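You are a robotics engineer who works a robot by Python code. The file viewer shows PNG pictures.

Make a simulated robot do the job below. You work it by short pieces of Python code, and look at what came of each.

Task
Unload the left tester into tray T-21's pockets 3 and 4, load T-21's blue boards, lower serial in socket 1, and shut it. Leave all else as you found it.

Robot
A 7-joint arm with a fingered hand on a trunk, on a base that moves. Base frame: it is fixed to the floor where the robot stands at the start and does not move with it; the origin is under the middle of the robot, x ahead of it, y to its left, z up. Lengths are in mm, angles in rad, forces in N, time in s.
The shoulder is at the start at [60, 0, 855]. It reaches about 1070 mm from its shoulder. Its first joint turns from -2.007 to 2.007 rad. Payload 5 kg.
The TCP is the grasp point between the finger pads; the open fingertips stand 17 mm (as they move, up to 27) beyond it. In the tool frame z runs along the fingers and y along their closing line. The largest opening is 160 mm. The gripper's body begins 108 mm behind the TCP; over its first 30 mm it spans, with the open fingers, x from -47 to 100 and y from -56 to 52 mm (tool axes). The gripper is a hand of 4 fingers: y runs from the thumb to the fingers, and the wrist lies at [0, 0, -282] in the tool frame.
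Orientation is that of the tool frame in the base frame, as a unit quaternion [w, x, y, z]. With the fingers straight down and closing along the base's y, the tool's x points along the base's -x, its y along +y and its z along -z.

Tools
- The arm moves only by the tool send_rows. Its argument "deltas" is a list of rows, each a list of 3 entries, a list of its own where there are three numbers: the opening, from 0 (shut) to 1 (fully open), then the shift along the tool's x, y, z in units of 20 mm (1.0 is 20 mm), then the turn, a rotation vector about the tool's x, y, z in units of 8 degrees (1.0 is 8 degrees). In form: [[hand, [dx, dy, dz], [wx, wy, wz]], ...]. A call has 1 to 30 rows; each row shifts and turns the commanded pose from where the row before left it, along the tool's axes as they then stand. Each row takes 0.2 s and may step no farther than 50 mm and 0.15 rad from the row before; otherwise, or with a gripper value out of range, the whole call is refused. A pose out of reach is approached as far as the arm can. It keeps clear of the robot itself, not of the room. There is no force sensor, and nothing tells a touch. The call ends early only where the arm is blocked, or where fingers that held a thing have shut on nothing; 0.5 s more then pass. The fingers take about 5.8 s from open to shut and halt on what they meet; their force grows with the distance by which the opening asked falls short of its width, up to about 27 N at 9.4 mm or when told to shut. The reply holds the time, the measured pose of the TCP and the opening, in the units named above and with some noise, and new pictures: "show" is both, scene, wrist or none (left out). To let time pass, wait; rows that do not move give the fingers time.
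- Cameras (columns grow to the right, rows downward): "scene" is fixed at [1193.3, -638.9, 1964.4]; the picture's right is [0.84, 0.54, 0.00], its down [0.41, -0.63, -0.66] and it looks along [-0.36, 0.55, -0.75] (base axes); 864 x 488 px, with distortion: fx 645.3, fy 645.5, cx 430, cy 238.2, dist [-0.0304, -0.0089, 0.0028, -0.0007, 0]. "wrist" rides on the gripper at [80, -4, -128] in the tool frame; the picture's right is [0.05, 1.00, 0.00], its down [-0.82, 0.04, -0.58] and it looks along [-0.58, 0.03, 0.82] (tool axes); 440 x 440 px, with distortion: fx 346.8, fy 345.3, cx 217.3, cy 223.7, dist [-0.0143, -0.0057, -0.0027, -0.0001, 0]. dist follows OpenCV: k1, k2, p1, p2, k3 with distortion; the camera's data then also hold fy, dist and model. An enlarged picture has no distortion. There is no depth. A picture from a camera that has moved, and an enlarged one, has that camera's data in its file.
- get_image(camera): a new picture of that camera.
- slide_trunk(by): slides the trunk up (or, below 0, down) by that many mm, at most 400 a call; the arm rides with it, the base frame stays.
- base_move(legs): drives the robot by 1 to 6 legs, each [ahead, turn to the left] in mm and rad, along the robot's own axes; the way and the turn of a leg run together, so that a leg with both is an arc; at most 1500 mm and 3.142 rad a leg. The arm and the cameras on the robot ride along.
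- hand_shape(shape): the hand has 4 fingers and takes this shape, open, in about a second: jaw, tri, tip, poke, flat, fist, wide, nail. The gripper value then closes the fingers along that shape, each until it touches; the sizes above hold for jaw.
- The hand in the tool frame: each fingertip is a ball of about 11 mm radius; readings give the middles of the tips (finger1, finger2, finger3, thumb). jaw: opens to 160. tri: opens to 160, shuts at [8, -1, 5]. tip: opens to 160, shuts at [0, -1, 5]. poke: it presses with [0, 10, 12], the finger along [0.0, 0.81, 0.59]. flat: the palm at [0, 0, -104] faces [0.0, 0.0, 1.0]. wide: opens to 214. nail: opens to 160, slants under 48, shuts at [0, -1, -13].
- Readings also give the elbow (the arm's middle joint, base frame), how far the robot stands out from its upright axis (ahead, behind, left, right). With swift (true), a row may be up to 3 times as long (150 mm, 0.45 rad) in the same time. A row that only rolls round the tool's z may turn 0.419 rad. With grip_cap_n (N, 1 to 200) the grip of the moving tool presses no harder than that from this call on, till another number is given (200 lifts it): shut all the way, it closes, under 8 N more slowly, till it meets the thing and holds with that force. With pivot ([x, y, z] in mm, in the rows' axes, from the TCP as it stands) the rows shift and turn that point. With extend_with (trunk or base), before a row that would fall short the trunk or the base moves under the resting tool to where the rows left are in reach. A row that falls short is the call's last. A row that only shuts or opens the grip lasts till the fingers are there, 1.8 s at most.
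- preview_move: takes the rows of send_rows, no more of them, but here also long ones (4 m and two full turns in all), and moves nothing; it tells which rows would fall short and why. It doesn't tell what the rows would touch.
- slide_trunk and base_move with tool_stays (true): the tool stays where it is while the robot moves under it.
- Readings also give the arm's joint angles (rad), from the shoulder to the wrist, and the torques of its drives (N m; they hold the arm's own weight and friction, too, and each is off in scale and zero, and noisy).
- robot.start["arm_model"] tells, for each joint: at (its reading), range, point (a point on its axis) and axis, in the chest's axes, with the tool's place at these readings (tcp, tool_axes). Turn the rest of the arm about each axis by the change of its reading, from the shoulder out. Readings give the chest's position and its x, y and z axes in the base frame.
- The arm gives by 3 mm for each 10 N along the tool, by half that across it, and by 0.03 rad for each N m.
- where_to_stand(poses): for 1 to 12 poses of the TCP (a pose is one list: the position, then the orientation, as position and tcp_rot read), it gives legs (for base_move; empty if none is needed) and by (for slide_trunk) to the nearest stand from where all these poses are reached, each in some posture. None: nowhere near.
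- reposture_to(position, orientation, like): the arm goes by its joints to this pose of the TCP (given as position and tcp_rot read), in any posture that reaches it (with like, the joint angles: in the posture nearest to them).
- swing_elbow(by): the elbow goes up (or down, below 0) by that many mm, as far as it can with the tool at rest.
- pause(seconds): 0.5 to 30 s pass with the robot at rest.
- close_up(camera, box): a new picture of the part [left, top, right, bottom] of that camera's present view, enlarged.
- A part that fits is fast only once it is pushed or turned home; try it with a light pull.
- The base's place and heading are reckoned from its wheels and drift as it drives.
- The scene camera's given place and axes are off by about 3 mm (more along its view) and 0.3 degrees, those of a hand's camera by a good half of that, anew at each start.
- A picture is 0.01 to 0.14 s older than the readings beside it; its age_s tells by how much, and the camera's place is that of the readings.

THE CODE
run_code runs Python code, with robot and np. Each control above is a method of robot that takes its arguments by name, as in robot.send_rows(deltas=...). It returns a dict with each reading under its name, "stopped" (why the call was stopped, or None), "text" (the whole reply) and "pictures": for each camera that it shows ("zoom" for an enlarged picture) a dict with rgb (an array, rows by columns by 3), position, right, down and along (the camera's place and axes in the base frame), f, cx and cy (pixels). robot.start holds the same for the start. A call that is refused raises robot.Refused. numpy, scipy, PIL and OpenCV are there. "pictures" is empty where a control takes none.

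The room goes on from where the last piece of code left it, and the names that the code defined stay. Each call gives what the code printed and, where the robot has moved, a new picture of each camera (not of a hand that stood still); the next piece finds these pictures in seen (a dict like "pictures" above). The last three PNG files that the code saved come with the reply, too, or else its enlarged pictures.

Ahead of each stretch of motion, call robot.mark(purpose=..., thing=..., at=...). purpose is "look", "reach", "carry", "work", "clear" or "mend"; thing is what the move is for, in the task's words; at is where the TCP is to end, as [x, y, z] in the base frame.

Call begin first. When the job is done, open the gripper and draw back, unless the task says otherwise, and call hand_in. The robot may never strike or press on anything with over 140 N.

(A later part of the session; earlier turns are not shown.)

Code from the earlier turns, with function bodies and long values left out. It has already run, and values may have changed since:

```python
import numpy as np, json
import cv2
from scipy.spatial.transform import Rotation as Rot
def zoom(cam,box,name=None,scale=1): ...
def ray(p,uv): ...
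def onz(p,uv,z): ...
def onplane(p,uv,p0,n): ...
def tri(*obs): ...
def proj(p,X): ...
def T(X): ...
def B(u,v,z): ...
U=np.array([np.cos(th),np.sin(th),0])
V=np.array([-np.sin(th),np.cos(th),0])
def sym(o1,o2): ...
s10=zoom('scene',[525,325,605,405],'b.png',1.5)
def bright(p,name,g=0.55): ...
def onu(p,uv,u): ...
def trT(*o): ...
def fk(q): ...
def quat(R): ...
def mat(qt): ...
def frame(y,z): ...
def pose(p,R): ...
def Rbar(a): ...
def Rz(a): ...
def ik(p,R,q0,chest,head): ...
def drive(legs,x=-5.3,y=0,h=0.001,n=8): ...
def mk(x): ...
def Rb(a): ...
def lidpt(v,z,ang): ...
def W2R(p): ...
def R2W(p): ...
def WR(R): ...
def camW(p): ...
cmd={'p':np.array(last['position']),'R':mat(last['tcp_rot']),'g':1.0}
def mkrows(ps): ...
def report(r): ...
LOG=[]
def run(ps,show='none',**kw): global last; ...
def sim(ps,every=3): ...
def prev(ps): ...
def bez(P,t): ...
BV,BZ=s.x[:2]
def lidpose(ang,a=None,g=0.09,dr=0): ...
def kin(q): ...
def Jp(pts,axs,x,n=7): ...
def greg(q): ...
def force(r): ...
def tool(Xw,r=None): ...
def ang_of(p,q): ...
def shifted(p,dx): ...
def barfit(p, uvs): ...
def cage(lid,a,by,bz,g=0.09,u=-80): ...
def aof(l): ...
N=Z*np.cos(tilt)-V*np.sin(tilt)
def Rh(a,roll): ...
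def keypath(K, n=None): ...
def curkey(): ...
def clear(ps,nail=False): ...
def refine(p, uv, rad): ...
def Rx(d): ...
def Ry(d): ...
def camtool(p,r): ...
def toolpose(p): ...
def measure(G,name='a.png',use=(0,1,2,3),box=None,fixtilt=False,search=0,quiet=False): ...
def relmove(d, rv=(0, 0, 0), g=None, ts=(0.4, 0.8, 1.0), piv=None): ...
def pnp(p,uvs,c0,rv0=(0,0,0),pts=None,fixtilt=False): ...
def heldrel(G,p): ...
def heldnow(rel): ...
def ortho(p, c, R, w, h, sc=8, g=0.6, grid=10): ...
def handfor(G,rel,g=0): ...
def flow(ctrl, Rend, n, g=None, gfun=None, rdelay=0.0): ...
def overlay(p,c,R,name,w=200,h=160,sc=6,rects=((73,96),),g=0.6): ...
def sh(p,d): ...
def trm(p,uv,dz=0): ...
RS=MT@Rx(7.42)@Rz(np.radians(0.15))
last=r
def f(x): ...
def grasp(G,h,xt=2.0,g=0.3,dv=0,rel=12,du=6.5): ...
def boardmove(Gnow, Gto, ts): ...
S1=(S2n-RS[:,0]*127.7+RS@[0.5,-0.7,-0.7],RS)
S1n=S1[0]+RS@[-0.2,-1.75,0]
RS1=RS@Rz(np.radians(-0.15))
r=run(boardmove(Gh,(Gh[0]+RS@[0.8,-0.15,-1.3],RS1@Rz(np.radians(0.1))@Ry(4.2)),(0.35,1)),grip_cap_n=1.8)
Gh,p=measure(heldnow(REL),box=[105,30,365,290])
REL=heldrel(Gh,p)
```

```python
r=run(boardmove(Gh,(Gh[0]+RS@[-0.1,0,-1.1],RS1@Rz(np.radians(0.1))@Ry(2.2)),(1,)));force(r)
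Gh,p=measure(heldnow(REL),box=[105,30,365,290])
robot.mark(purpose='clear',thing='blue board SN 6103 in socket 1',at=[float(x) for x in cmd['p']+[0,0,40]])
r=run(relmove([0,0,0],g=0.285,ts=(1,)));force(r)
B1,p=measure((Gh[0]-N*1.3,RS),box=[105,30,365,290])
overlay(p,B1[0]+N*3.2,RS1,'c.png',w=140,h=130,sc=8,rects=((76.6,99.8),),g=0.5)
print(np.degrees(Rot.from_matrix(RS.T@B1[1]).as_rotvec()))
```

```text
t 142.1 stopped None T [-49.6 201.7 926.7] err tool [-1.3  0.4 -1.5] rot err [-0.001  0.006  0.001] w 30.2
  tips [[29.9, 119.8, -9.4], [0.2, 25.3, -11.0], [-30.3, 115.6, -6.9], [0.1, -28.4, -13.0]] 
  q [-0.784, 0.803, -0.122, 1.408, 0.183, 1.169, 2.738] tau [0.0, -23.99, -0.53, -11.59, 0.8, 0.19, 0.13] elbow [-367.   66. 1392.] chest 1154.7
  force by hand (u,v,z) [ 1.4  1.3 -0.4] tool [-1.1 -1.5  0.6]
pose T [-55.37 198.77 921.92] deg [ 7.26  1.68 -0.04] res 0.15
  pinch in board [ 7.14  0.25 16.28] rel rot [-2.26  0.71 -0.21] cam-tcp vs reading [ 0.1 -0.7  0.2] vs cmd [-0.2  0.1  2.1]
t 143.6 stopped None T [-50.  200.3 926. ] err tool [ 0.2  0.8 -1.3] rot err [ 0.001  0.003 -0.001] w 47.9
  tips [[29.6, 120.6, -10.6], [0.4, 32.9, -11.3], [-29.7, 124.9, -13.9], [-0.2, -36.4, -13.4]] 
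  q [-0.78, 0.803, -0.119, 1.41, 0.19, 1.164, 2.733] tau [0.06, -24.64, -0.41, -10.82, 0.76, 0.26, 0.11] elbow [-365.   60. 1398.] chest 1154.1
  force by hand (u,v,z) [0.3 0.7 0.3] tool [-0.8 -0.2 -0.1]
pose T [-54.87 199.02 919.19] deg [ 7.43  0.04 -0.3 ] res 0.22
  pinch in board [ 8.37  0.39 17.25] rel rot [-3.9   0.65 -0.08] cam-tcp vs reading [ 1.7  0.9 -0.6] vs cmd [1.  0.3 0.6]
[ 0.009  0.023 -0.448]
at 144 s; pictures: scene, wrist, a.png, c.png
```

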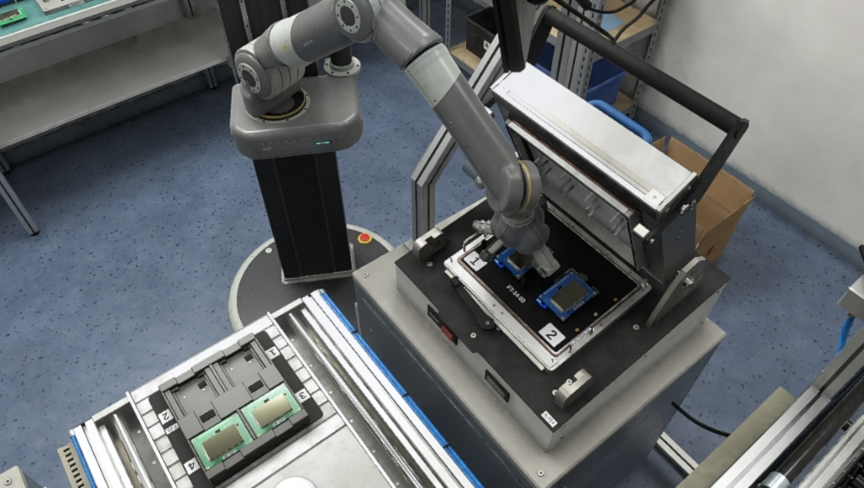

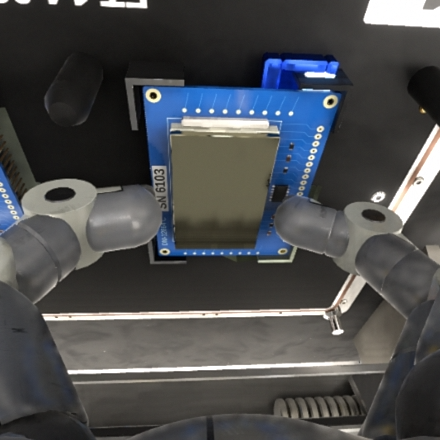

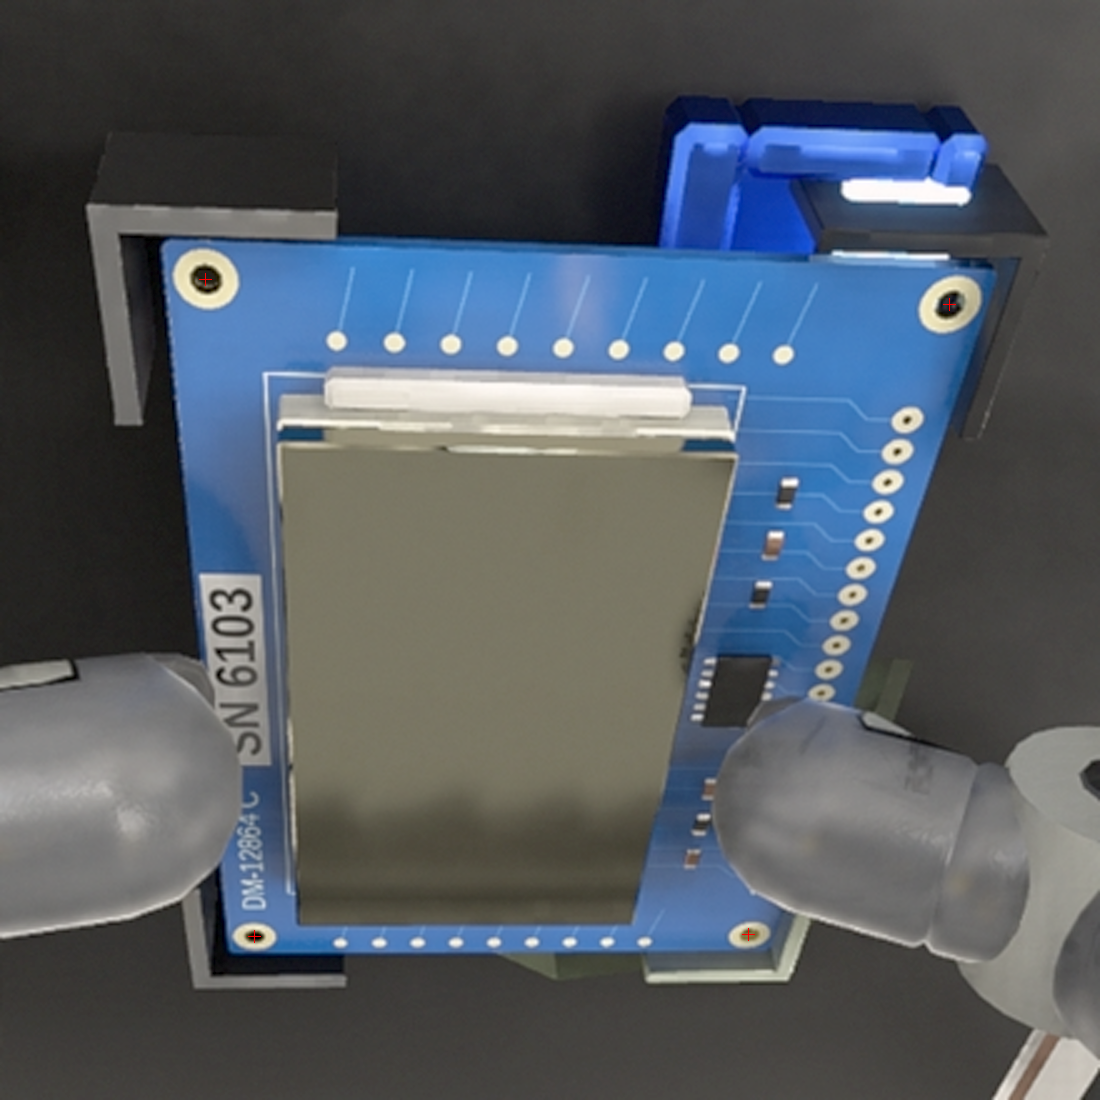

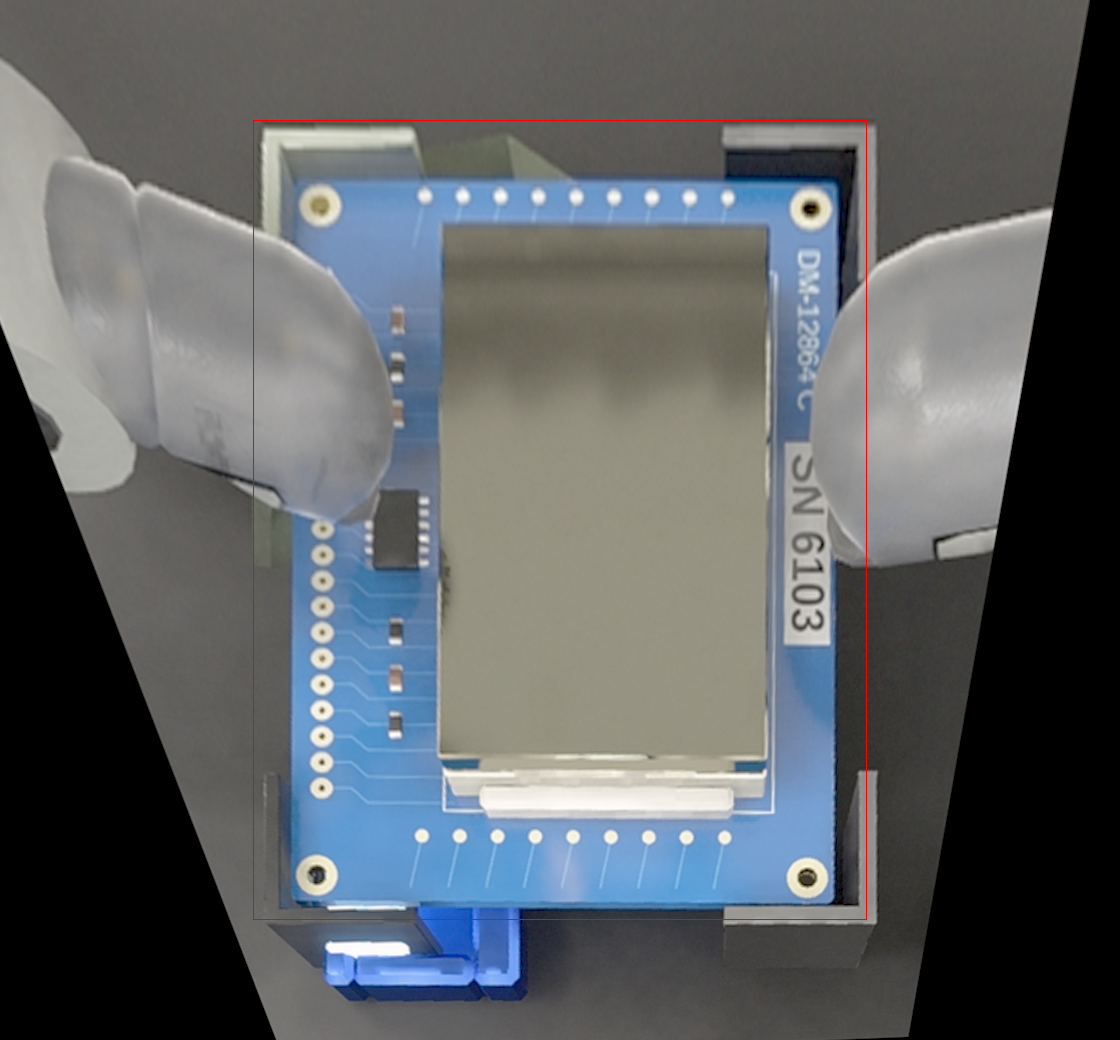

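```python
pe=W2R(B(-55,165,1005));Re=WR(Rh(69,88));pa=R2W(cmd['p'])
ps=flow([pa+N*40-V*8,R2W(pe)],Re,6,g=0.42);clear(ps,True)
robot.mark(purpose='clear',thing='blue board SN 6103 in socket 1',at=[float(x) for x in pe])
r=run(ps,grip_cap_n=200);force(r)
B1b,p=measure(B1,'a.png')
robot.mark(purpose='reach',thing='left tester lid bar',at=[float(x) for x in cage(71.6,20,0,-22,u=-125)[0]])
r=robot.hand_shape(shape='jaw');last=r;cmd['g']=1.0;report(r)
ps=keypath([curkey(),[5,-65,125,1065,63,74,0.84],[12,-90,95,1190,45,34,0.62],[18,-112,125,1310,25,3,0.44],[21,-121,190,1352,21,0,0.35],[24,-124,265,1376,20,0,0.3]])
clear(ps);sim(ps,4);prev(ps)
r=run(ps);force(r)
kk=zoom('scene',[485,222,615,330],'b.png',1.5);bright(kk,'b.png',0.6)
kt=zoom('scene',[140,320,340,488],'c.png',1.5)
```

```text
[(7, 3), (13, 3), (24, 3), (37, 3), (50, 3), (54, 6)]
t 145.3 stopped None T [ -56.3  166.3 1005.9] err tool [-1.6  1.2 -0.4] rot err [-0.004 -0.002  0.001] w 66.5
  tips [[29.8, 124.8, -14.2], [-0.4, 43.9, 2.9], [-29.7, 123.9, -13.8], [0.4, -45.4, 0.4]] 
  q [-0.724, 0.627, -0.126, 1.506, 0.187, 1.203, 2.641] tau [0.45, -22.05, -0.27, -12.01, 0.73, 0.24, 0.12] elbow [-410.   30. 1448.] chest 1154.1
  force by hand (u,v,z) [ 1.2  0.8 -0.3] tool [-0.6 -1.2  0.6]
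pose T [-53.82 198.55 919.05] deg [ 7.47  0.11 -0.24] res 0.02
  pinch in board [  1.45 -24.48 101.1 ] rel rot [-0.17 -1.54 -2.28] cam-tcp vs reading [ 2.9 -0.8 -0.7] vs cmd [1.6 0.6 0.3]
t 146.2 stopped None T [ -56.3  166.4 1005.9] err tool [-1.7  1.3 -0.3] rot err [-0.004 -0.002  0.001] w 159.3
  tips [[29.6, 91.9, 6.0], [0.2, 87.3, 6.9], [-29.3, 90.7, 6.2], [0.6, -89.1, 4.8]] 
  q [-0.724, 0.628, -0.126, 1.506, 0.187, 1.204, 2.641] tau [0.14, -22.44, -0.01, -11.35, 0.82, 0.17, 0.11] elbow [-406.   32. 1444.] chest 1154.1
[(59, 6), (63, 6), (67, 6), (70, 6), (75, 6), (82, 2), (75, 2), (67, 2), (61, 2), (56, 1), (49, 1), (48, 1), (52, 1), (55, 1), (60, 1), (70, 1), (82, 1), (76, 12), (63, 12), (48, 13), (45, 0), (43, 0), (40, 0), (35, 0)]
0 tcp [ -56.  156. 1015.] wrist [ -57.   57. 1278.] elbow [-412.   23. 1449.] [-0.69  0.61 -0.11  1.52  0.18  1.22  2.59] 0.0
4 tcp [ -65.  125. 1065.] wrist [ -66.    3. 1317.] elbow [-431.  -12. 1468.] [-0.54  0.53 -0.02  1.53  0.17  1.32  2.28] 0.0
8 tcp [ -78.  103. 1133.] wrist [ -79.  -58. 1361.] elbow [-454.  -46. 1483.] [-0.37  0.46  0.07  1.53  0.2   1.5   1.77] 0.0
12 tcp [ -94.   96. 1210.] wrist [ -94. -109. 1399.] elbow [-475.  -68. 1493.] [-0.22  0.41  0.15  1.51  0.27  1.7   1.22] 0.0
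16 tcp [-109.  117. 1293.] wrist [-108. -128. 1423.] elbow [-492.  -76. 1501.] [-0.14  0.37  0.2   1.51  0.4   1.88  0.74] 0.0
20 tcp [-121.  190. 1352.] wrist [-121.  -68. 1454.] elbow [-512.  -52. 1513.] [-0.26  0.3   0.18  1.53  0.57  1.84  0.74] 0.0
23 tcp [-124.  265. 1376.] wrist [-125.    6. 1474.] elbow [-516.  -30. 1515.] [-0.41  0.28  0.17  1.5   0.68  1.7   0.89] 0.0
every row is in reach
fingertips at the last pose, as now bent (base frame): [[869.0, 247.0, 1289.0], [841.0, 259.0, 1294.0], [812.0, 267.0, 1290.0], [861.0, 315.0, 1460.0]]
n 24 max step 28.33238859537137 0.12790582982044293
t 151.5 stopped None T [-124.2  266.3 1377.8] err tool [-0.2 -2.2  0.6] rot err [-0.003 -0.002  0.002] w 46.4
  tips [[30.5, 34.0, 6.6], [0.4, 33.9, 6.4], [-29.5, 34.1, 5.9], [-0.4, -35.4, 4.1]] 
  q [-0.244, 0.293, 0.374, 1.497, 0.648, 1.642, 0.937] tau [0.36, -16.82, 1.62, -13.01, 2.01, 0.68, 0.08] elbow [-514.  -42. 1514.] chest 1154.1
  force by hand (u,v,z) [2.3 0.9 1.6] tool [ 2.3 -1.8  0.3]
at 152 s; pictures: scene, wrist, a.png, b.png, c.png
```

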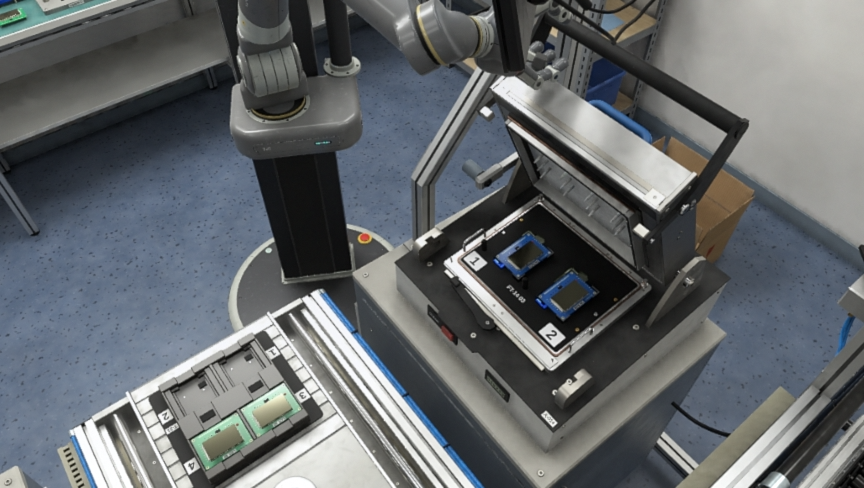

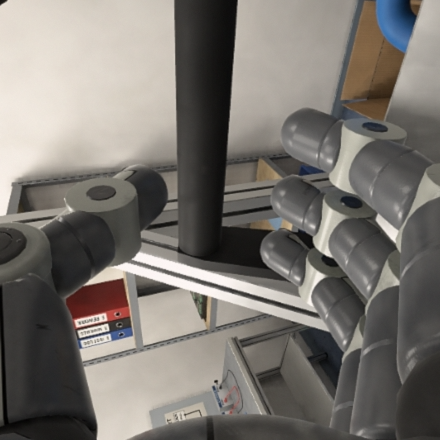

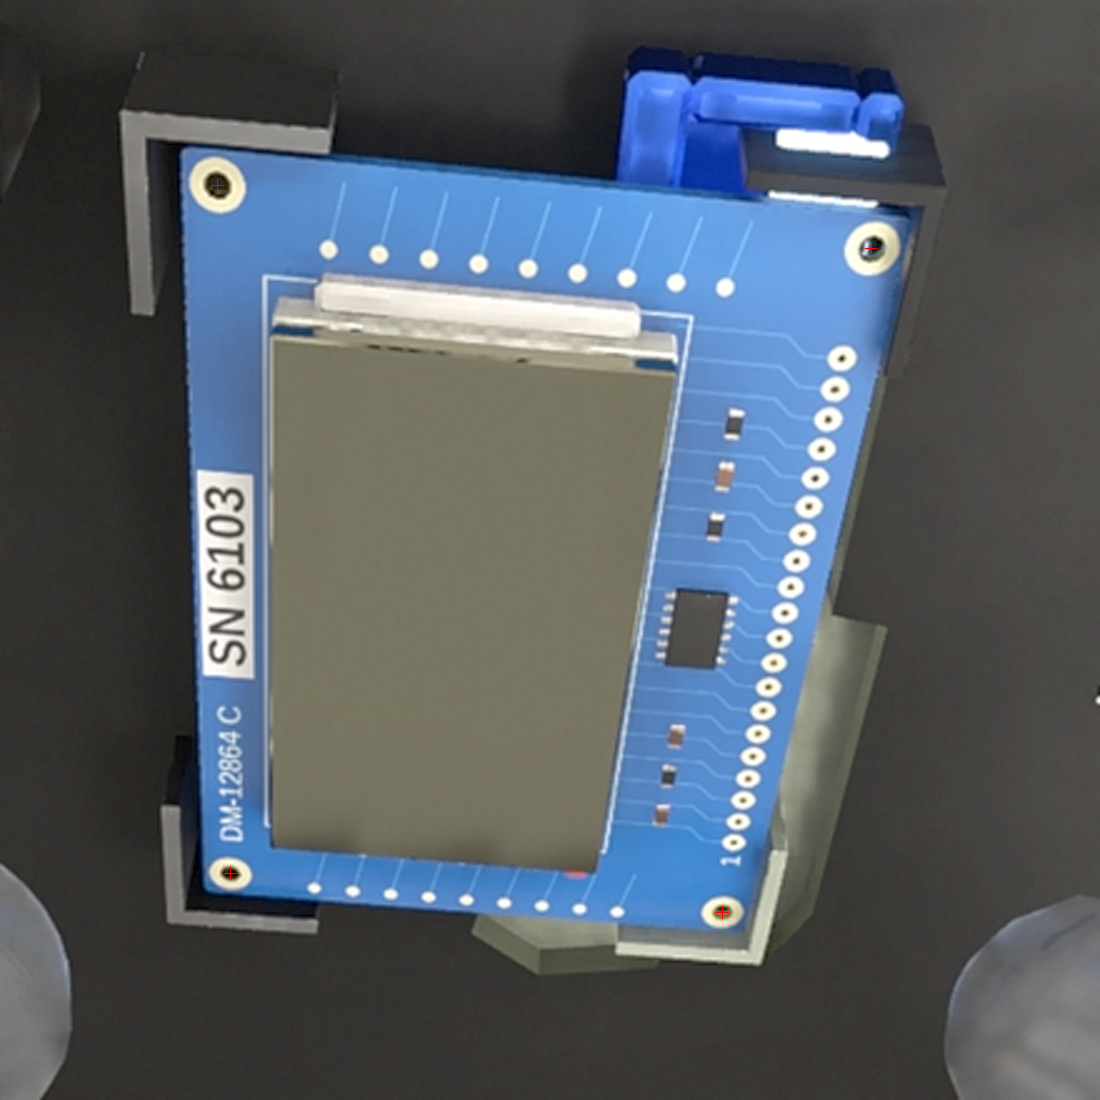

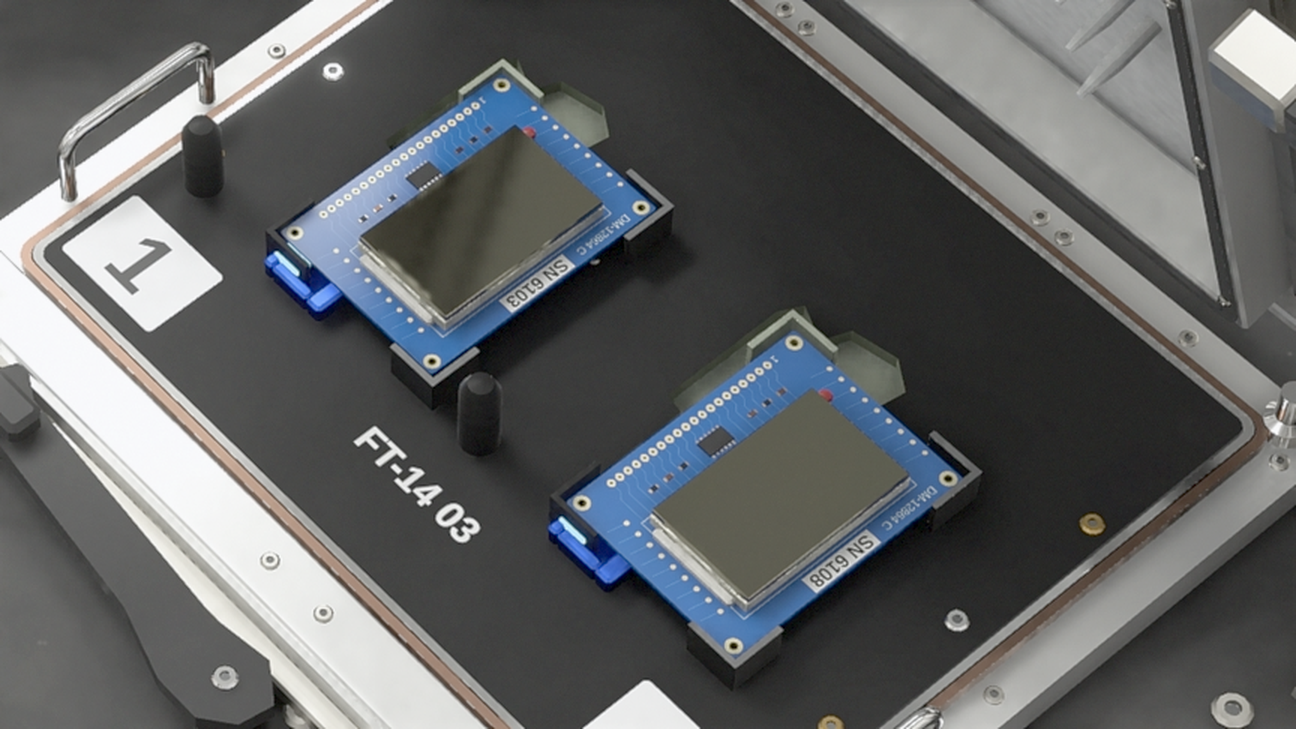

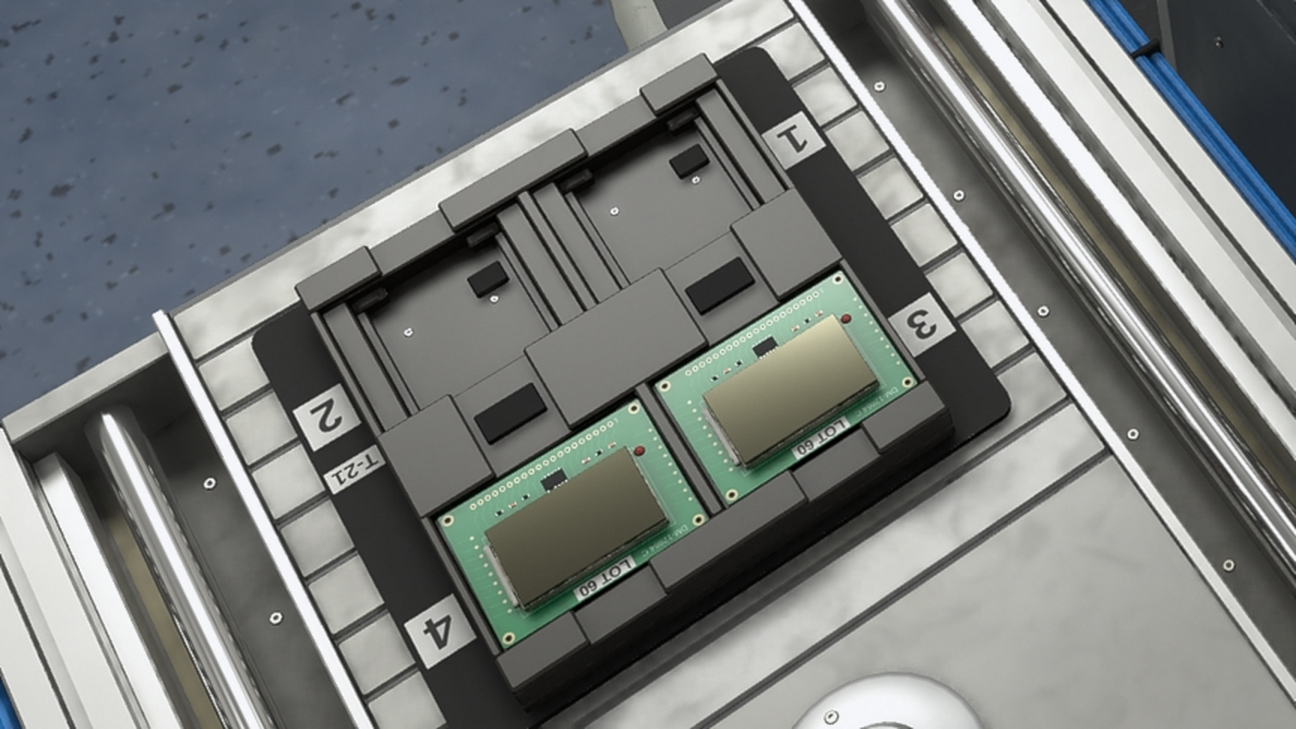

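```python
Wc=camW(seen['wrist']);g=cv2.cvtColor(Wc['rgb'],cv2.COLOR_RGB2GRAY).astype(float)
uvs=[]
for row in (15,70,130):
    l=g[row,160:260];thr=(l[:5].mean()+45)/2;idx=np.where(l<thr)[0];i,j=idx[0],idx[-1]
    uvs+=[(160+i-(thr-l[i])/(l[i-1]-l[i]),row),(160+j+(thr-l[j])/(l[j+1]-l[j]),row)]
x=barfit(Wc,uvs);print(x,lidpt(BV,BZ,71.6),tool(B(-125,*x)))
ps=[cage(71.6,a,by,bz,g=gg,u=-125) for a,by,bz,gg in [(20,-4,45,0.3),(20,-1,26,0.3),(20,-1,6,0.3),(19.5,-1,-12,0.28),(19,-1,-23,0.25),(19,-1,-27,0.22),(19,-1,-27,0.03)]]
clear(ps);sim(ps,3)
assert np.hypot(*(x-lidpt(BV,BZ,71.6)))<8
r=run(ps);force(r)
```

```text
[ 326.158 1364.115] (np.float64(321.21586200508733), np.float64(1364.157678261852)) [-0.727 -7.788 60.934]
[(33, 0), (33, 0), (25, 10), (12, 10), (7, 10), (8, 10), (17, 10)]
0 tcp [-125.  278. 1376.] wrist [-126.   18. 1473.] elbow [-514.  -41. 1514.] [-0.29  0.29  0.35  1.5   0.67  1.62  0.94] 0.0
3 tcp [-125.  332. 1359.] wrist [-126.   72. 1454.] elbow [-506.  -22. 1511.] [-0.43  0.31  0.29  1.52  0.76  1.5   0.98] 0.0
6 tcp [-125.  346. 1354.] wrist [-126.   85. 1447.] elbow [-504.  -13. 1510.] [-0.51  0.32  0.23  1.52  0.8   1.48  0.97] 0.0
t 154.5 stopped None T [-125.3  351.  1356.3] err tool [-0.3 -3.3  3.7] rot err [-0.007 -0.004 -0.001] w 6.2
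  tips [[29.7, 9.8, 4.7], [0.2, 10.6, 4.4], [-30.4, 10.1, 4.2], [0.7, -11.3, 2.6]] 
  q [-0.37, 0.333, 0.408, 1.513, 0.754, 1.433, 1.016] tau [1.45, -15.58, 1.22, -11.06, 0.94, 0.36, 0.08] elbow [-501.  -25. 1509.] chest 1154.1
  force by hand (u,v,z) [ 0.8 -1.2 -2.2] tool [ 0.8  2.5 -0.4]
at 154 s; pictures: scene, wrist
```

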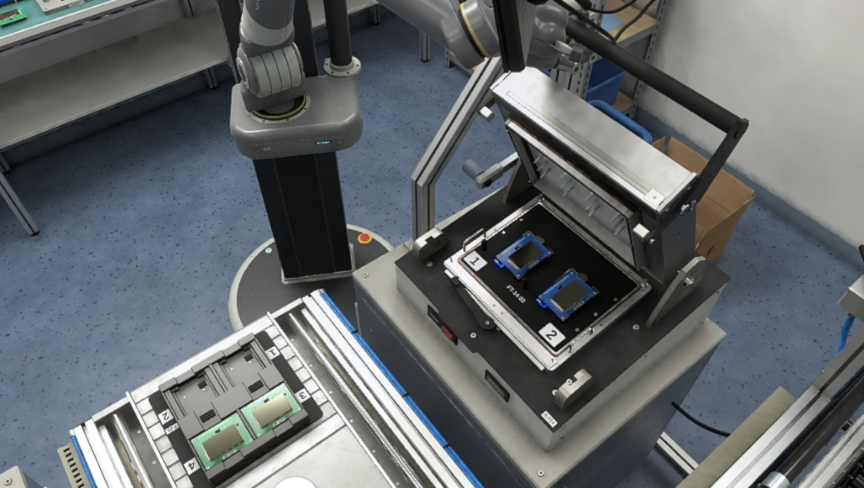

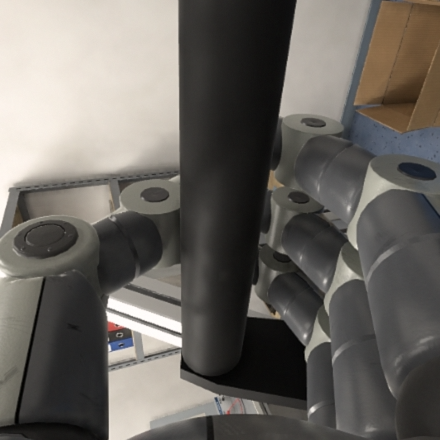

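```python
def cl(l,gg=0.03):
    k=min(1,(71.6-l)/6);a=19*(l/71.6)**0.8 if l>0 else 0
    p_,R_,g_=cage(l,a,-1+3*k,-27+3*k,g=gg,u=-125);return (p_+V*3*k,R_,g_)
robot.mark(purpose='work',thing='left tester lid',at=[float(x) for x in cl(0)[0]])
ps=[cl(l) for l in (70.5,68.5,66,63,60)];ps_b=[cl(l) for l in (58,55,51.5,48,44.5,41,37.5,34,30.5,27,23.5,20,17,14,12,10.5)]
sim(ps+ps_b+[cl(0)],4)
r=run(ps);F=force(r)
k2=zoom('scene',[560,130,740,330],'b.png',1.5);bright(k2,'b.png',0.7)
if np.linalg.norm(F)<16 and not r['stopped'] and r['width']<14:
    r=run(ps_b);F=force(r)
    k1=zoom('scene',[525,300,625,405],'b.png',1.5);bright(k1,'b.png')
```

```text
0 tcp [-125.  340. 1354.] wrist [-126.   78. 1446.] elbow [-502.  -27. 1509.] [-0.38  0.32  0.37  1.53  0.77  1.46  0.98] 0.0
4 tcp [-125.  275. 1345.] wrist [-126.   10. 1426.] elbow [-508.  -36. 1512.] [-0.34  0.3   0.25  1.6   0.76  1.64  0.8 ] 0.0
8 tcp [-125.  204. 1316.] wrist [-125.  -65. 1384.] elbow [-500.  -52. 1507.] [-0.27  0.33  0.17  1.66  0.71  1.82  0.59] 0.0
12 tcp [-125.  131. 1264.] wrist [-125. -141. 1317.] elbow [-474.  -80. 1491.] [-0.17  0.42  0.12  1.71  0.62  1.98  0.34] 0.0
16 tcp [-125.   73. 1197.] wrist [-124. -201. 1232.] elbow [-436. -116. 1459.] [-0.08  0.57  0.11  1.72  0.52  2.08  0.12] 0.0
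20 tcp [-125.   44. 1144.] wrist [-124. -231. 1165.] elbow [-408. -142. 1426.] [-0.03  0.7   0.11  1.7   0.47  2.13 -0.01] 0.0
21 tcp [-125.   23. 1082.] wrist [-124. -253. 1083.] elbow [-378. -175. 1375.] [ 0.02  0.87  0.14  1.65  0.42  2.16 -0.13] 0.0
t 156.0 stopped None T [-125.6  276.3 1348.9] err tool [-0.6 -4.5  0.4] rot err [-0.001  0.004  0.   ] w 6.0
  tips [[29.6, 13.4, 5.6], [0.4, 12.8, 5.4], [-30.3, 13.5, 6.2], [-0.3, -16.4, 3.5]] 
  q [-0.234, 0.309, 0.389, 1.597, 0.745, 1.592, 0.838] tau [1.55, -13.67, 0.82, -10.42, 0.41, 0.09, 0.06] elbow [-509.  -50. 1513.] chest 1154.2
  force by hand (u,v,z) [ 1.5 -1.1 -4.1] tool [1.5 4.3 0.1]
t 159.7 stopped None T [-125.1   44.7 1145.4] err tool [-0.1 -1.4  0.2] rot err [-0.001 -0.004 -0.005] w 5.1
  tips [[29.6, 13.4, 5.6], [0.4, 12.8, 5.4], [-30.3, 13.5, 6.2], [-0.3, -14.1, 3.7]] 
  q [0.192, 0.737, 0.408, 1.698, 0.445, 1.93, 0.155] tau [-0.14, -20.4, 3.67, -9.18, 1.43, 1.15, 0.11] elbow [-427. -191. 1413.] chest 1154.3
  force by hand (u,v,z) [ 2.3 -0.2  0.2] tool [ 2.3 -0.2 -0.2]
at 160 s; pictures: scene, wrist, b.png
```

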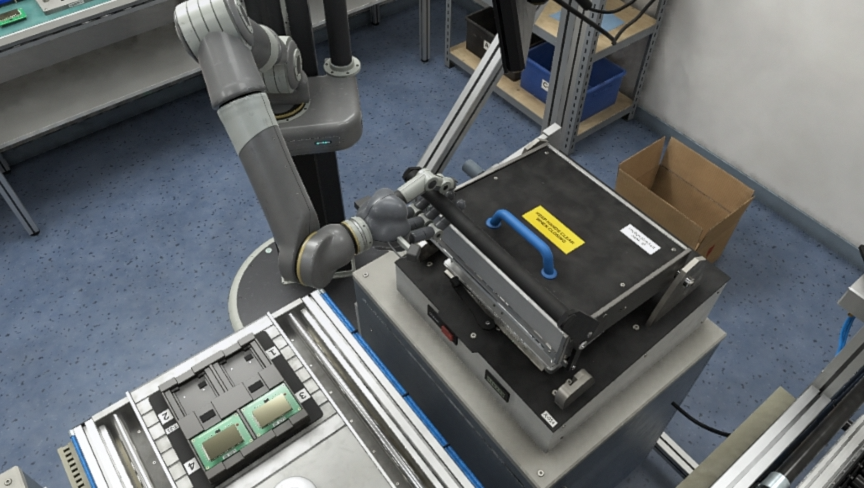

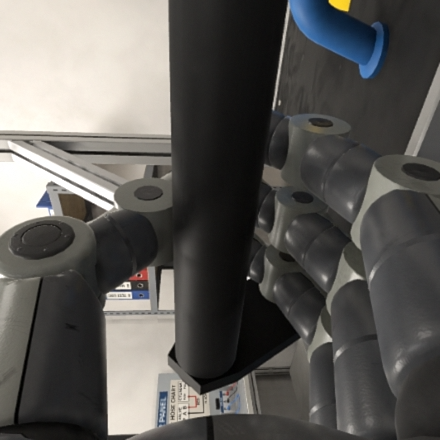

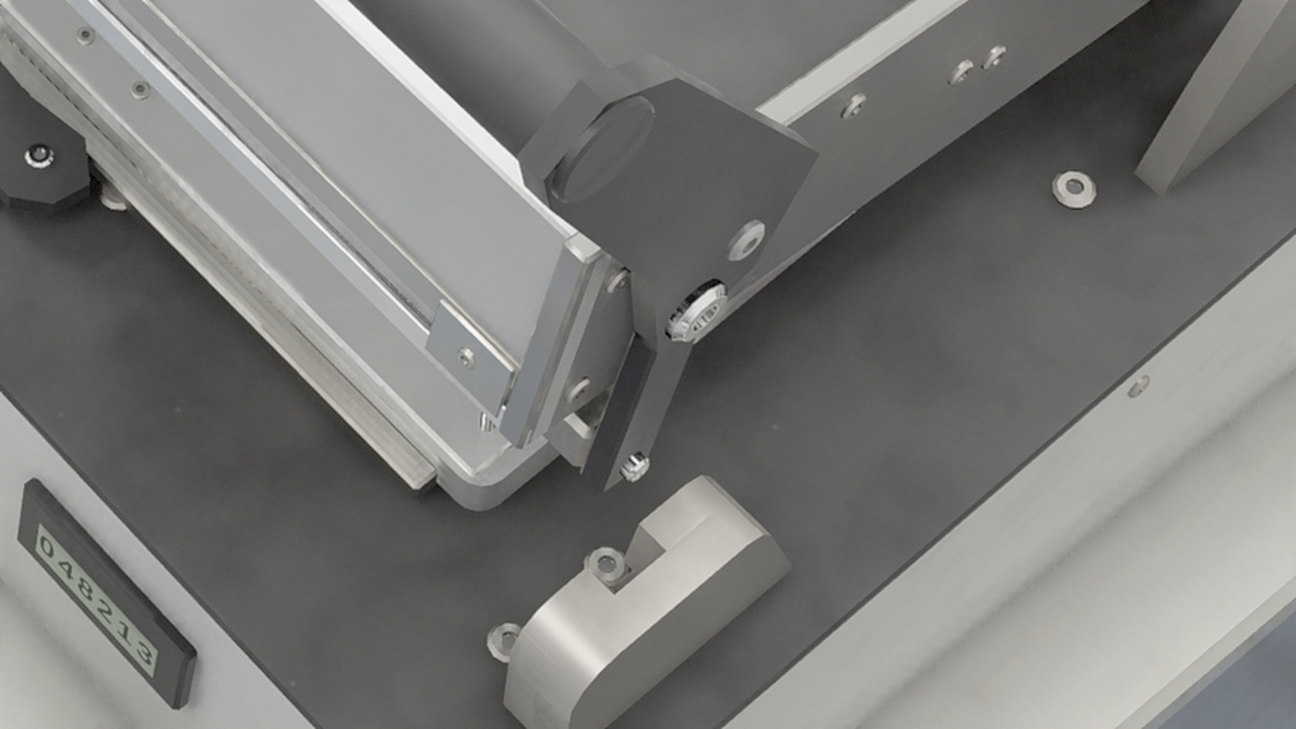

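```python
print(cmd)
for l in (10.5,8.5,6,3.5,1.5,0,-1,-2):
    p,R,g=cl(l)
    print(l,np.round(p,1),np.round(T(p),1),np.round(R[:,2],3),g)
k1=zoom('scene',[525,325,605,405],'b.png',1.5);bright(k1,'b.png')
bright(s10,'a.png')
```

```text
{'p': array([ 774.834,   73.05 , 1145.079]), 'R': array([[ 0.943, -0.024,  0.331],
       [-0.332, -0.067,  0.941],
       [ 0.   , -0.997, -0.071]]), 'g': 0.03}
10.5 [ 774.8   73.1 1145.1] [-125.8   49.7 1145.1] [ 0.331  0.941 -0.071] 0.03
8.5 [ 773.2   68.4 1133.4] [-125.8   44.7 1133.4] [ 0.331  0.942 -0.06 ] 0.03
6 [ 771.3   63.1 1118.7] [-125.7   39.1 1118.7] [ 0.331  0.942 -0.046] 0.03
3.5 [ 769.7   58.5 1103.7] [-125.7   34.2 1103.7] [ 0.332  0.943 -0.03 ] 0.03
1.5 [ 768.6   55.2 1091.6] [-125.7   30.8 1091.6] [ 0.332  0.943 -0.015] 0.03
0 [ 767.8   53.  1082.6] [-125.7   28.4 1082.6] [0.332 0.943 0.   ] 0.03
-1 [ 767.3   51.7 1076.3] [-125.7   27.  1076.3] [0.332 0.943 0.   ] 0.03
-2 [ 766.9   50.5 1070. ] [-125.7   25.7 1070. ] [0.332 0.943 0.   ] 0.03
at 160 s; pictures: b.png, a.png
```

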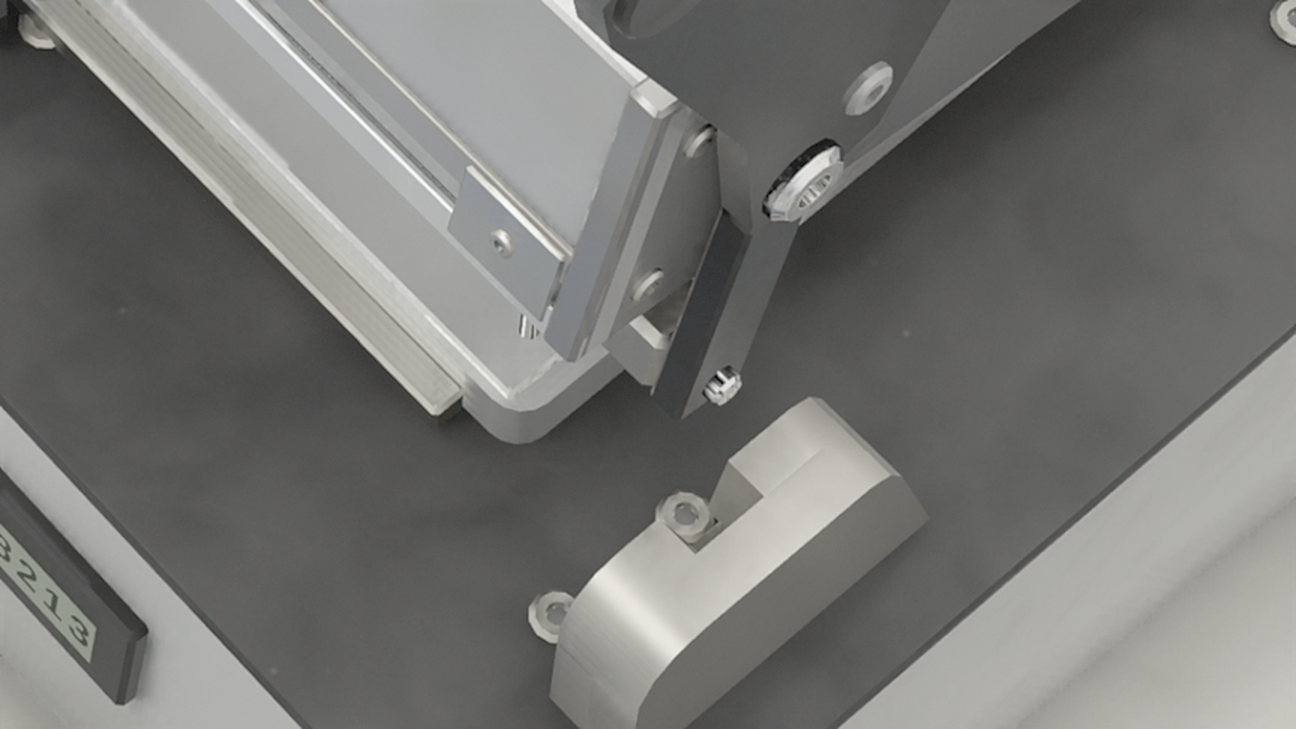

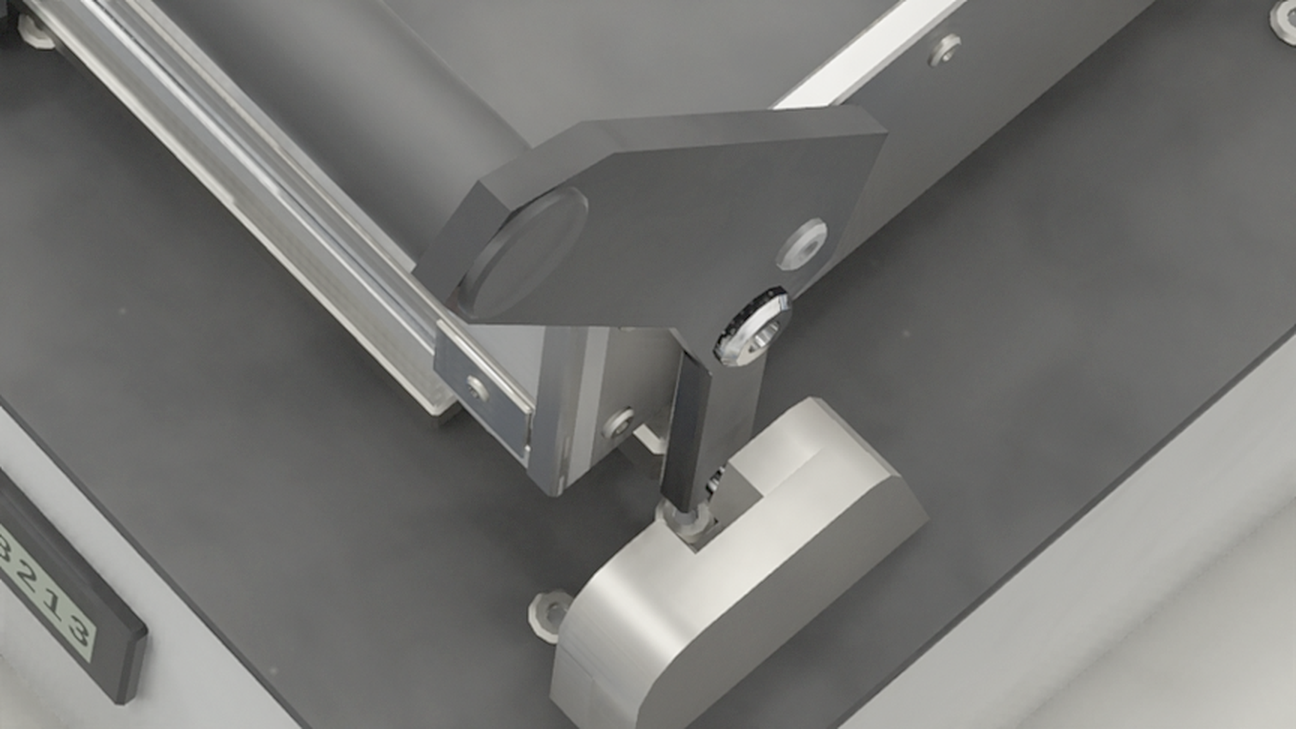

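```python
robot.mark(purpose='work',thing='left tester lid',at=[float(x) for x in cl(0)[0]])
r=run([cl(l) for l in (9,7,5,3.2,1.7,0.6,0)]);force(r)
k1=zoom('scene',[525,325,605,405],'b.png',1.5);bright(k1,'b.png')
```

```text
t 161.4 stopped None T [-125.7   24.  1082. ] err tool [-0.7 -0.5  0.8] rot err [ 0.     0.001 -0.001] w 6.3
  tips [[29.6, 13.4, 5.6], [0.4, 12.8, 5.4], [-30.3, 13.5, 6.2], [-0.3, -14.1, 3.7]] 
  q [0.225, 0.908, 0.41, 1.655, 0.396, 1.941, 0.056] tau [0.17, -22.34, 4.78, -7.26, 1.45, 1.31, 0.18] elbow [-404. -226. 1366.] chest 1154.3
  force by hand (u,v,z) [ 1.1 -0.6  1.3] tool [ 1.1 -1.3 -0.6]
at 161 s; pictures: scene, wrist, b.png
```

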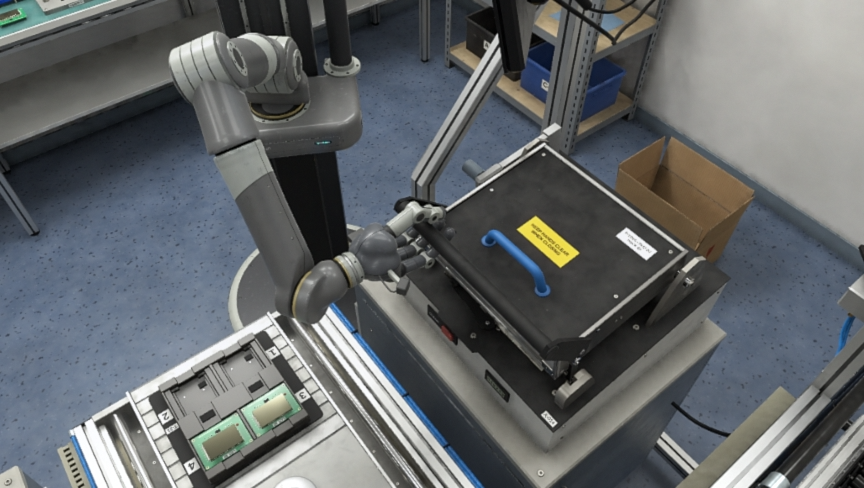

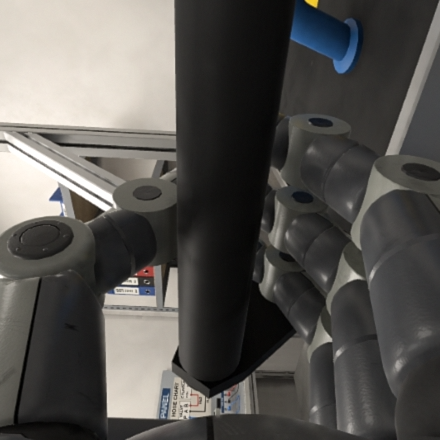

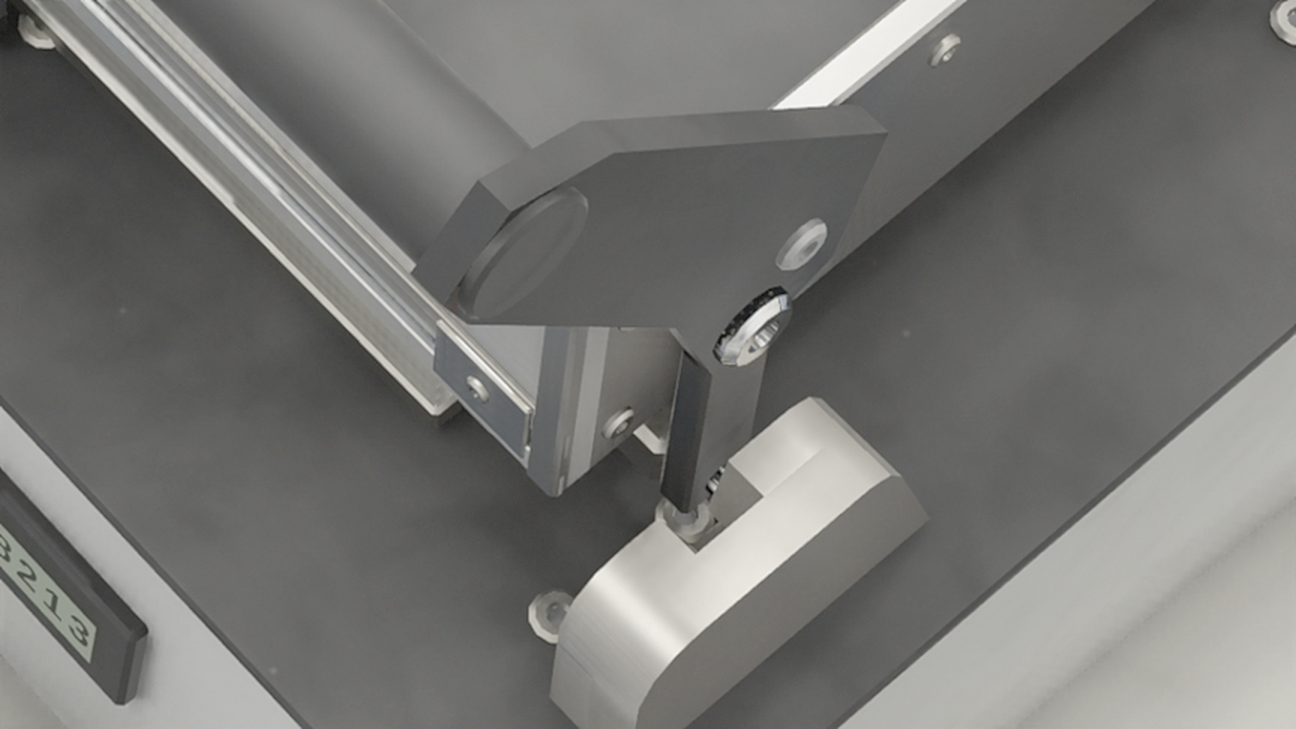

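```python
import cv2
a=cv2.cvtColor(s10['rgb'],cv2.COLOR_RGB2GRAY).astype(np.float32);b=cv2.cvtColor(k1['rgb'],cv2.COLOR_RGB2GRAY).astype(np.float32)
for nm,(x,y) in dict(front=(478,389),plate=(800,243),pivot=(755,327),fixed=(552,615)).items():
    x=int(x/1.5);y=int(y/1.5);w=28
    print(nm,cv2.phaseCorrelate(a[y-w:y+w,x-w:x+w].copy(),b[y-w:y+w,x-w:x+w].copy(),cv2.createHanningWindow((2*w,2*w),cv2.CV_32F)))
p0,R0=cmd['p'].copy(),cmd['R'].copy()
Vr=R0[:,2]
plan=[(p0+np.array([0,0,-1.5]),R0,0.16),(p0-Vr*2+np.array([0,0,-3]),R0,0.28),(p0-Vr*5+np.array([0,0,-3]),R0,0.33)]
for c,rr in LOG[:8]:
    print(np.round(T(c['p']),1),c['g'],rr.get('time'),rr.get('opening'))
print(last['text'])
```

```text
front ((0.31842826812079394, 0.48268045778781854), 1.006322470770942)
plate ((-0.018140494274280883, 0.08636635614664101), 0.9544676303863525)
pivot ((-0.2077257702029769, 0.2577550141302396), 0.9802342883745829)
fixed ((0.031323132425036704, -0.09620262180185435), 0.8905838722652859)
[ -78.9  -66.7 1083.7] 0.5 None None
[ -79.     3.9 1080.6] 0.09 None None
[ -79.    7. 1093.] 0.09 None None
[ -79.    15.9 1103. ] 0.09 None None
[ -79.    32.1 1145.8] 0.09 None None
[ -79.   145.1 1286.1] 0.09 None None
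[ -79.1  227.3 1320.8] 0.09 None None
[-124.1  338.3 1366.7] 0.09 None None
time_s: 161.4
position: [767.4, 54.0, 1083.1]
tcp_rot: [-0.697, 0.697, -0.119, 0.12]
width: 6.3
shape: jaw
fingertips: [[29.6, 13.4, 5.6], [0.4, 12.8, 5.4], [-30.3, 13.5, 6.2], [-0.3, -14.1, 3.7]]
joint angles: [0.225, 0.908, 0.41, 1.655, 0.396, 1.941, 0.056]
joint torques: [0.17, -22.34, 4.78, -7.26, 1.45, 1.31, 0.18]
elbow: [420.2, -92.9, 1366.4]
joints allow a turn about the tool's z of: [3.665, -4.189]
trunk travel left (down, up): [-764.0, 226.0]
robot x, y, heading: [205.0, 228.2, -0.827]
stands out: [699.0, 302.0, 345.0, 345.0]
chest position: [205.4, 226.2, 1154.3]
chest axes: [[0.68, -0.7332, -0.0001], [0.7332, 0.68, -0.0001], [0.0001, 0.0, 1.0]]
at 161 s; pictures: none, as the robot has not moved
```

```python
dz=np.array([0,0,1.])
plan=[(p0-dz*1,R0,0.17),(p0-Vr*2-dz*2,R0,0.30),(p0-Vr*10-dz*2,R0,0.335),(p0-Vr*24-dz*2,R0,0.37),(p0-Vr*44-dz*1.5,R0,0.405),(p0-Vr*68,R0,0.44),(p0-Vr*94+dz*4,R0,0.475),(p0-Vr*118+dz*9,R0,0.51),(p0-Vr*138+dz*15,R0,0.545),(p0-Vr*152+dz*20,R0,0.58),(p0-Vr*158+dz*22,R0,0.615)]
sim(plan);prev(plan)
```

```text
0 tcp [-125.   23. 1081.] wrist [-124. -253. 1082.] elbow [-398. -221. 1365.] [0.21 0.91 0.39 1.65 0.4  1.96 0.04] 0.0
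3 tcp [-125.   -1. 1080.] wrist [-124. -277. 1081.] elbow [-396. -221. 1362.] [ 0.2   0.91  0.33  1.61  0.35  2.05 -0.01] 0.0
6 tcp [-125.  -71. 1086.] wrist [-123. -347. 1087.] elbow [-403. -245. 1346.] [ 0.26  0.96  0.3   1.48  0.19  2.23 -0.06] 0.0
9 tcp [-125. -129. 1102.] wrist [-123. -405. 1103.] elbow [-411. -265. 1334.] [ 0.32  0.99  0.29  1.34  0.04  2.41 -0.11] 0.0
10 tcp [-125. -135. 1104.] wrist [-123. -411. 1105.] elbow [-411. -265. 1332.] [ 0.32  1.    0.28  1.33  0.02  2.44 -0.12] 0.0
every row is in reach
fingertips at the last pose, as now bent (base frame): [[746.0, -100.0, 1093.0], [718.0, -90.0, 1093.0], [689.0, -80.0, 1093.0], [717.0, -92.0, 1121.0]]
n 11 max step 26.305892875931836 0.0
at 161 s; pictures: scene, wrist
```

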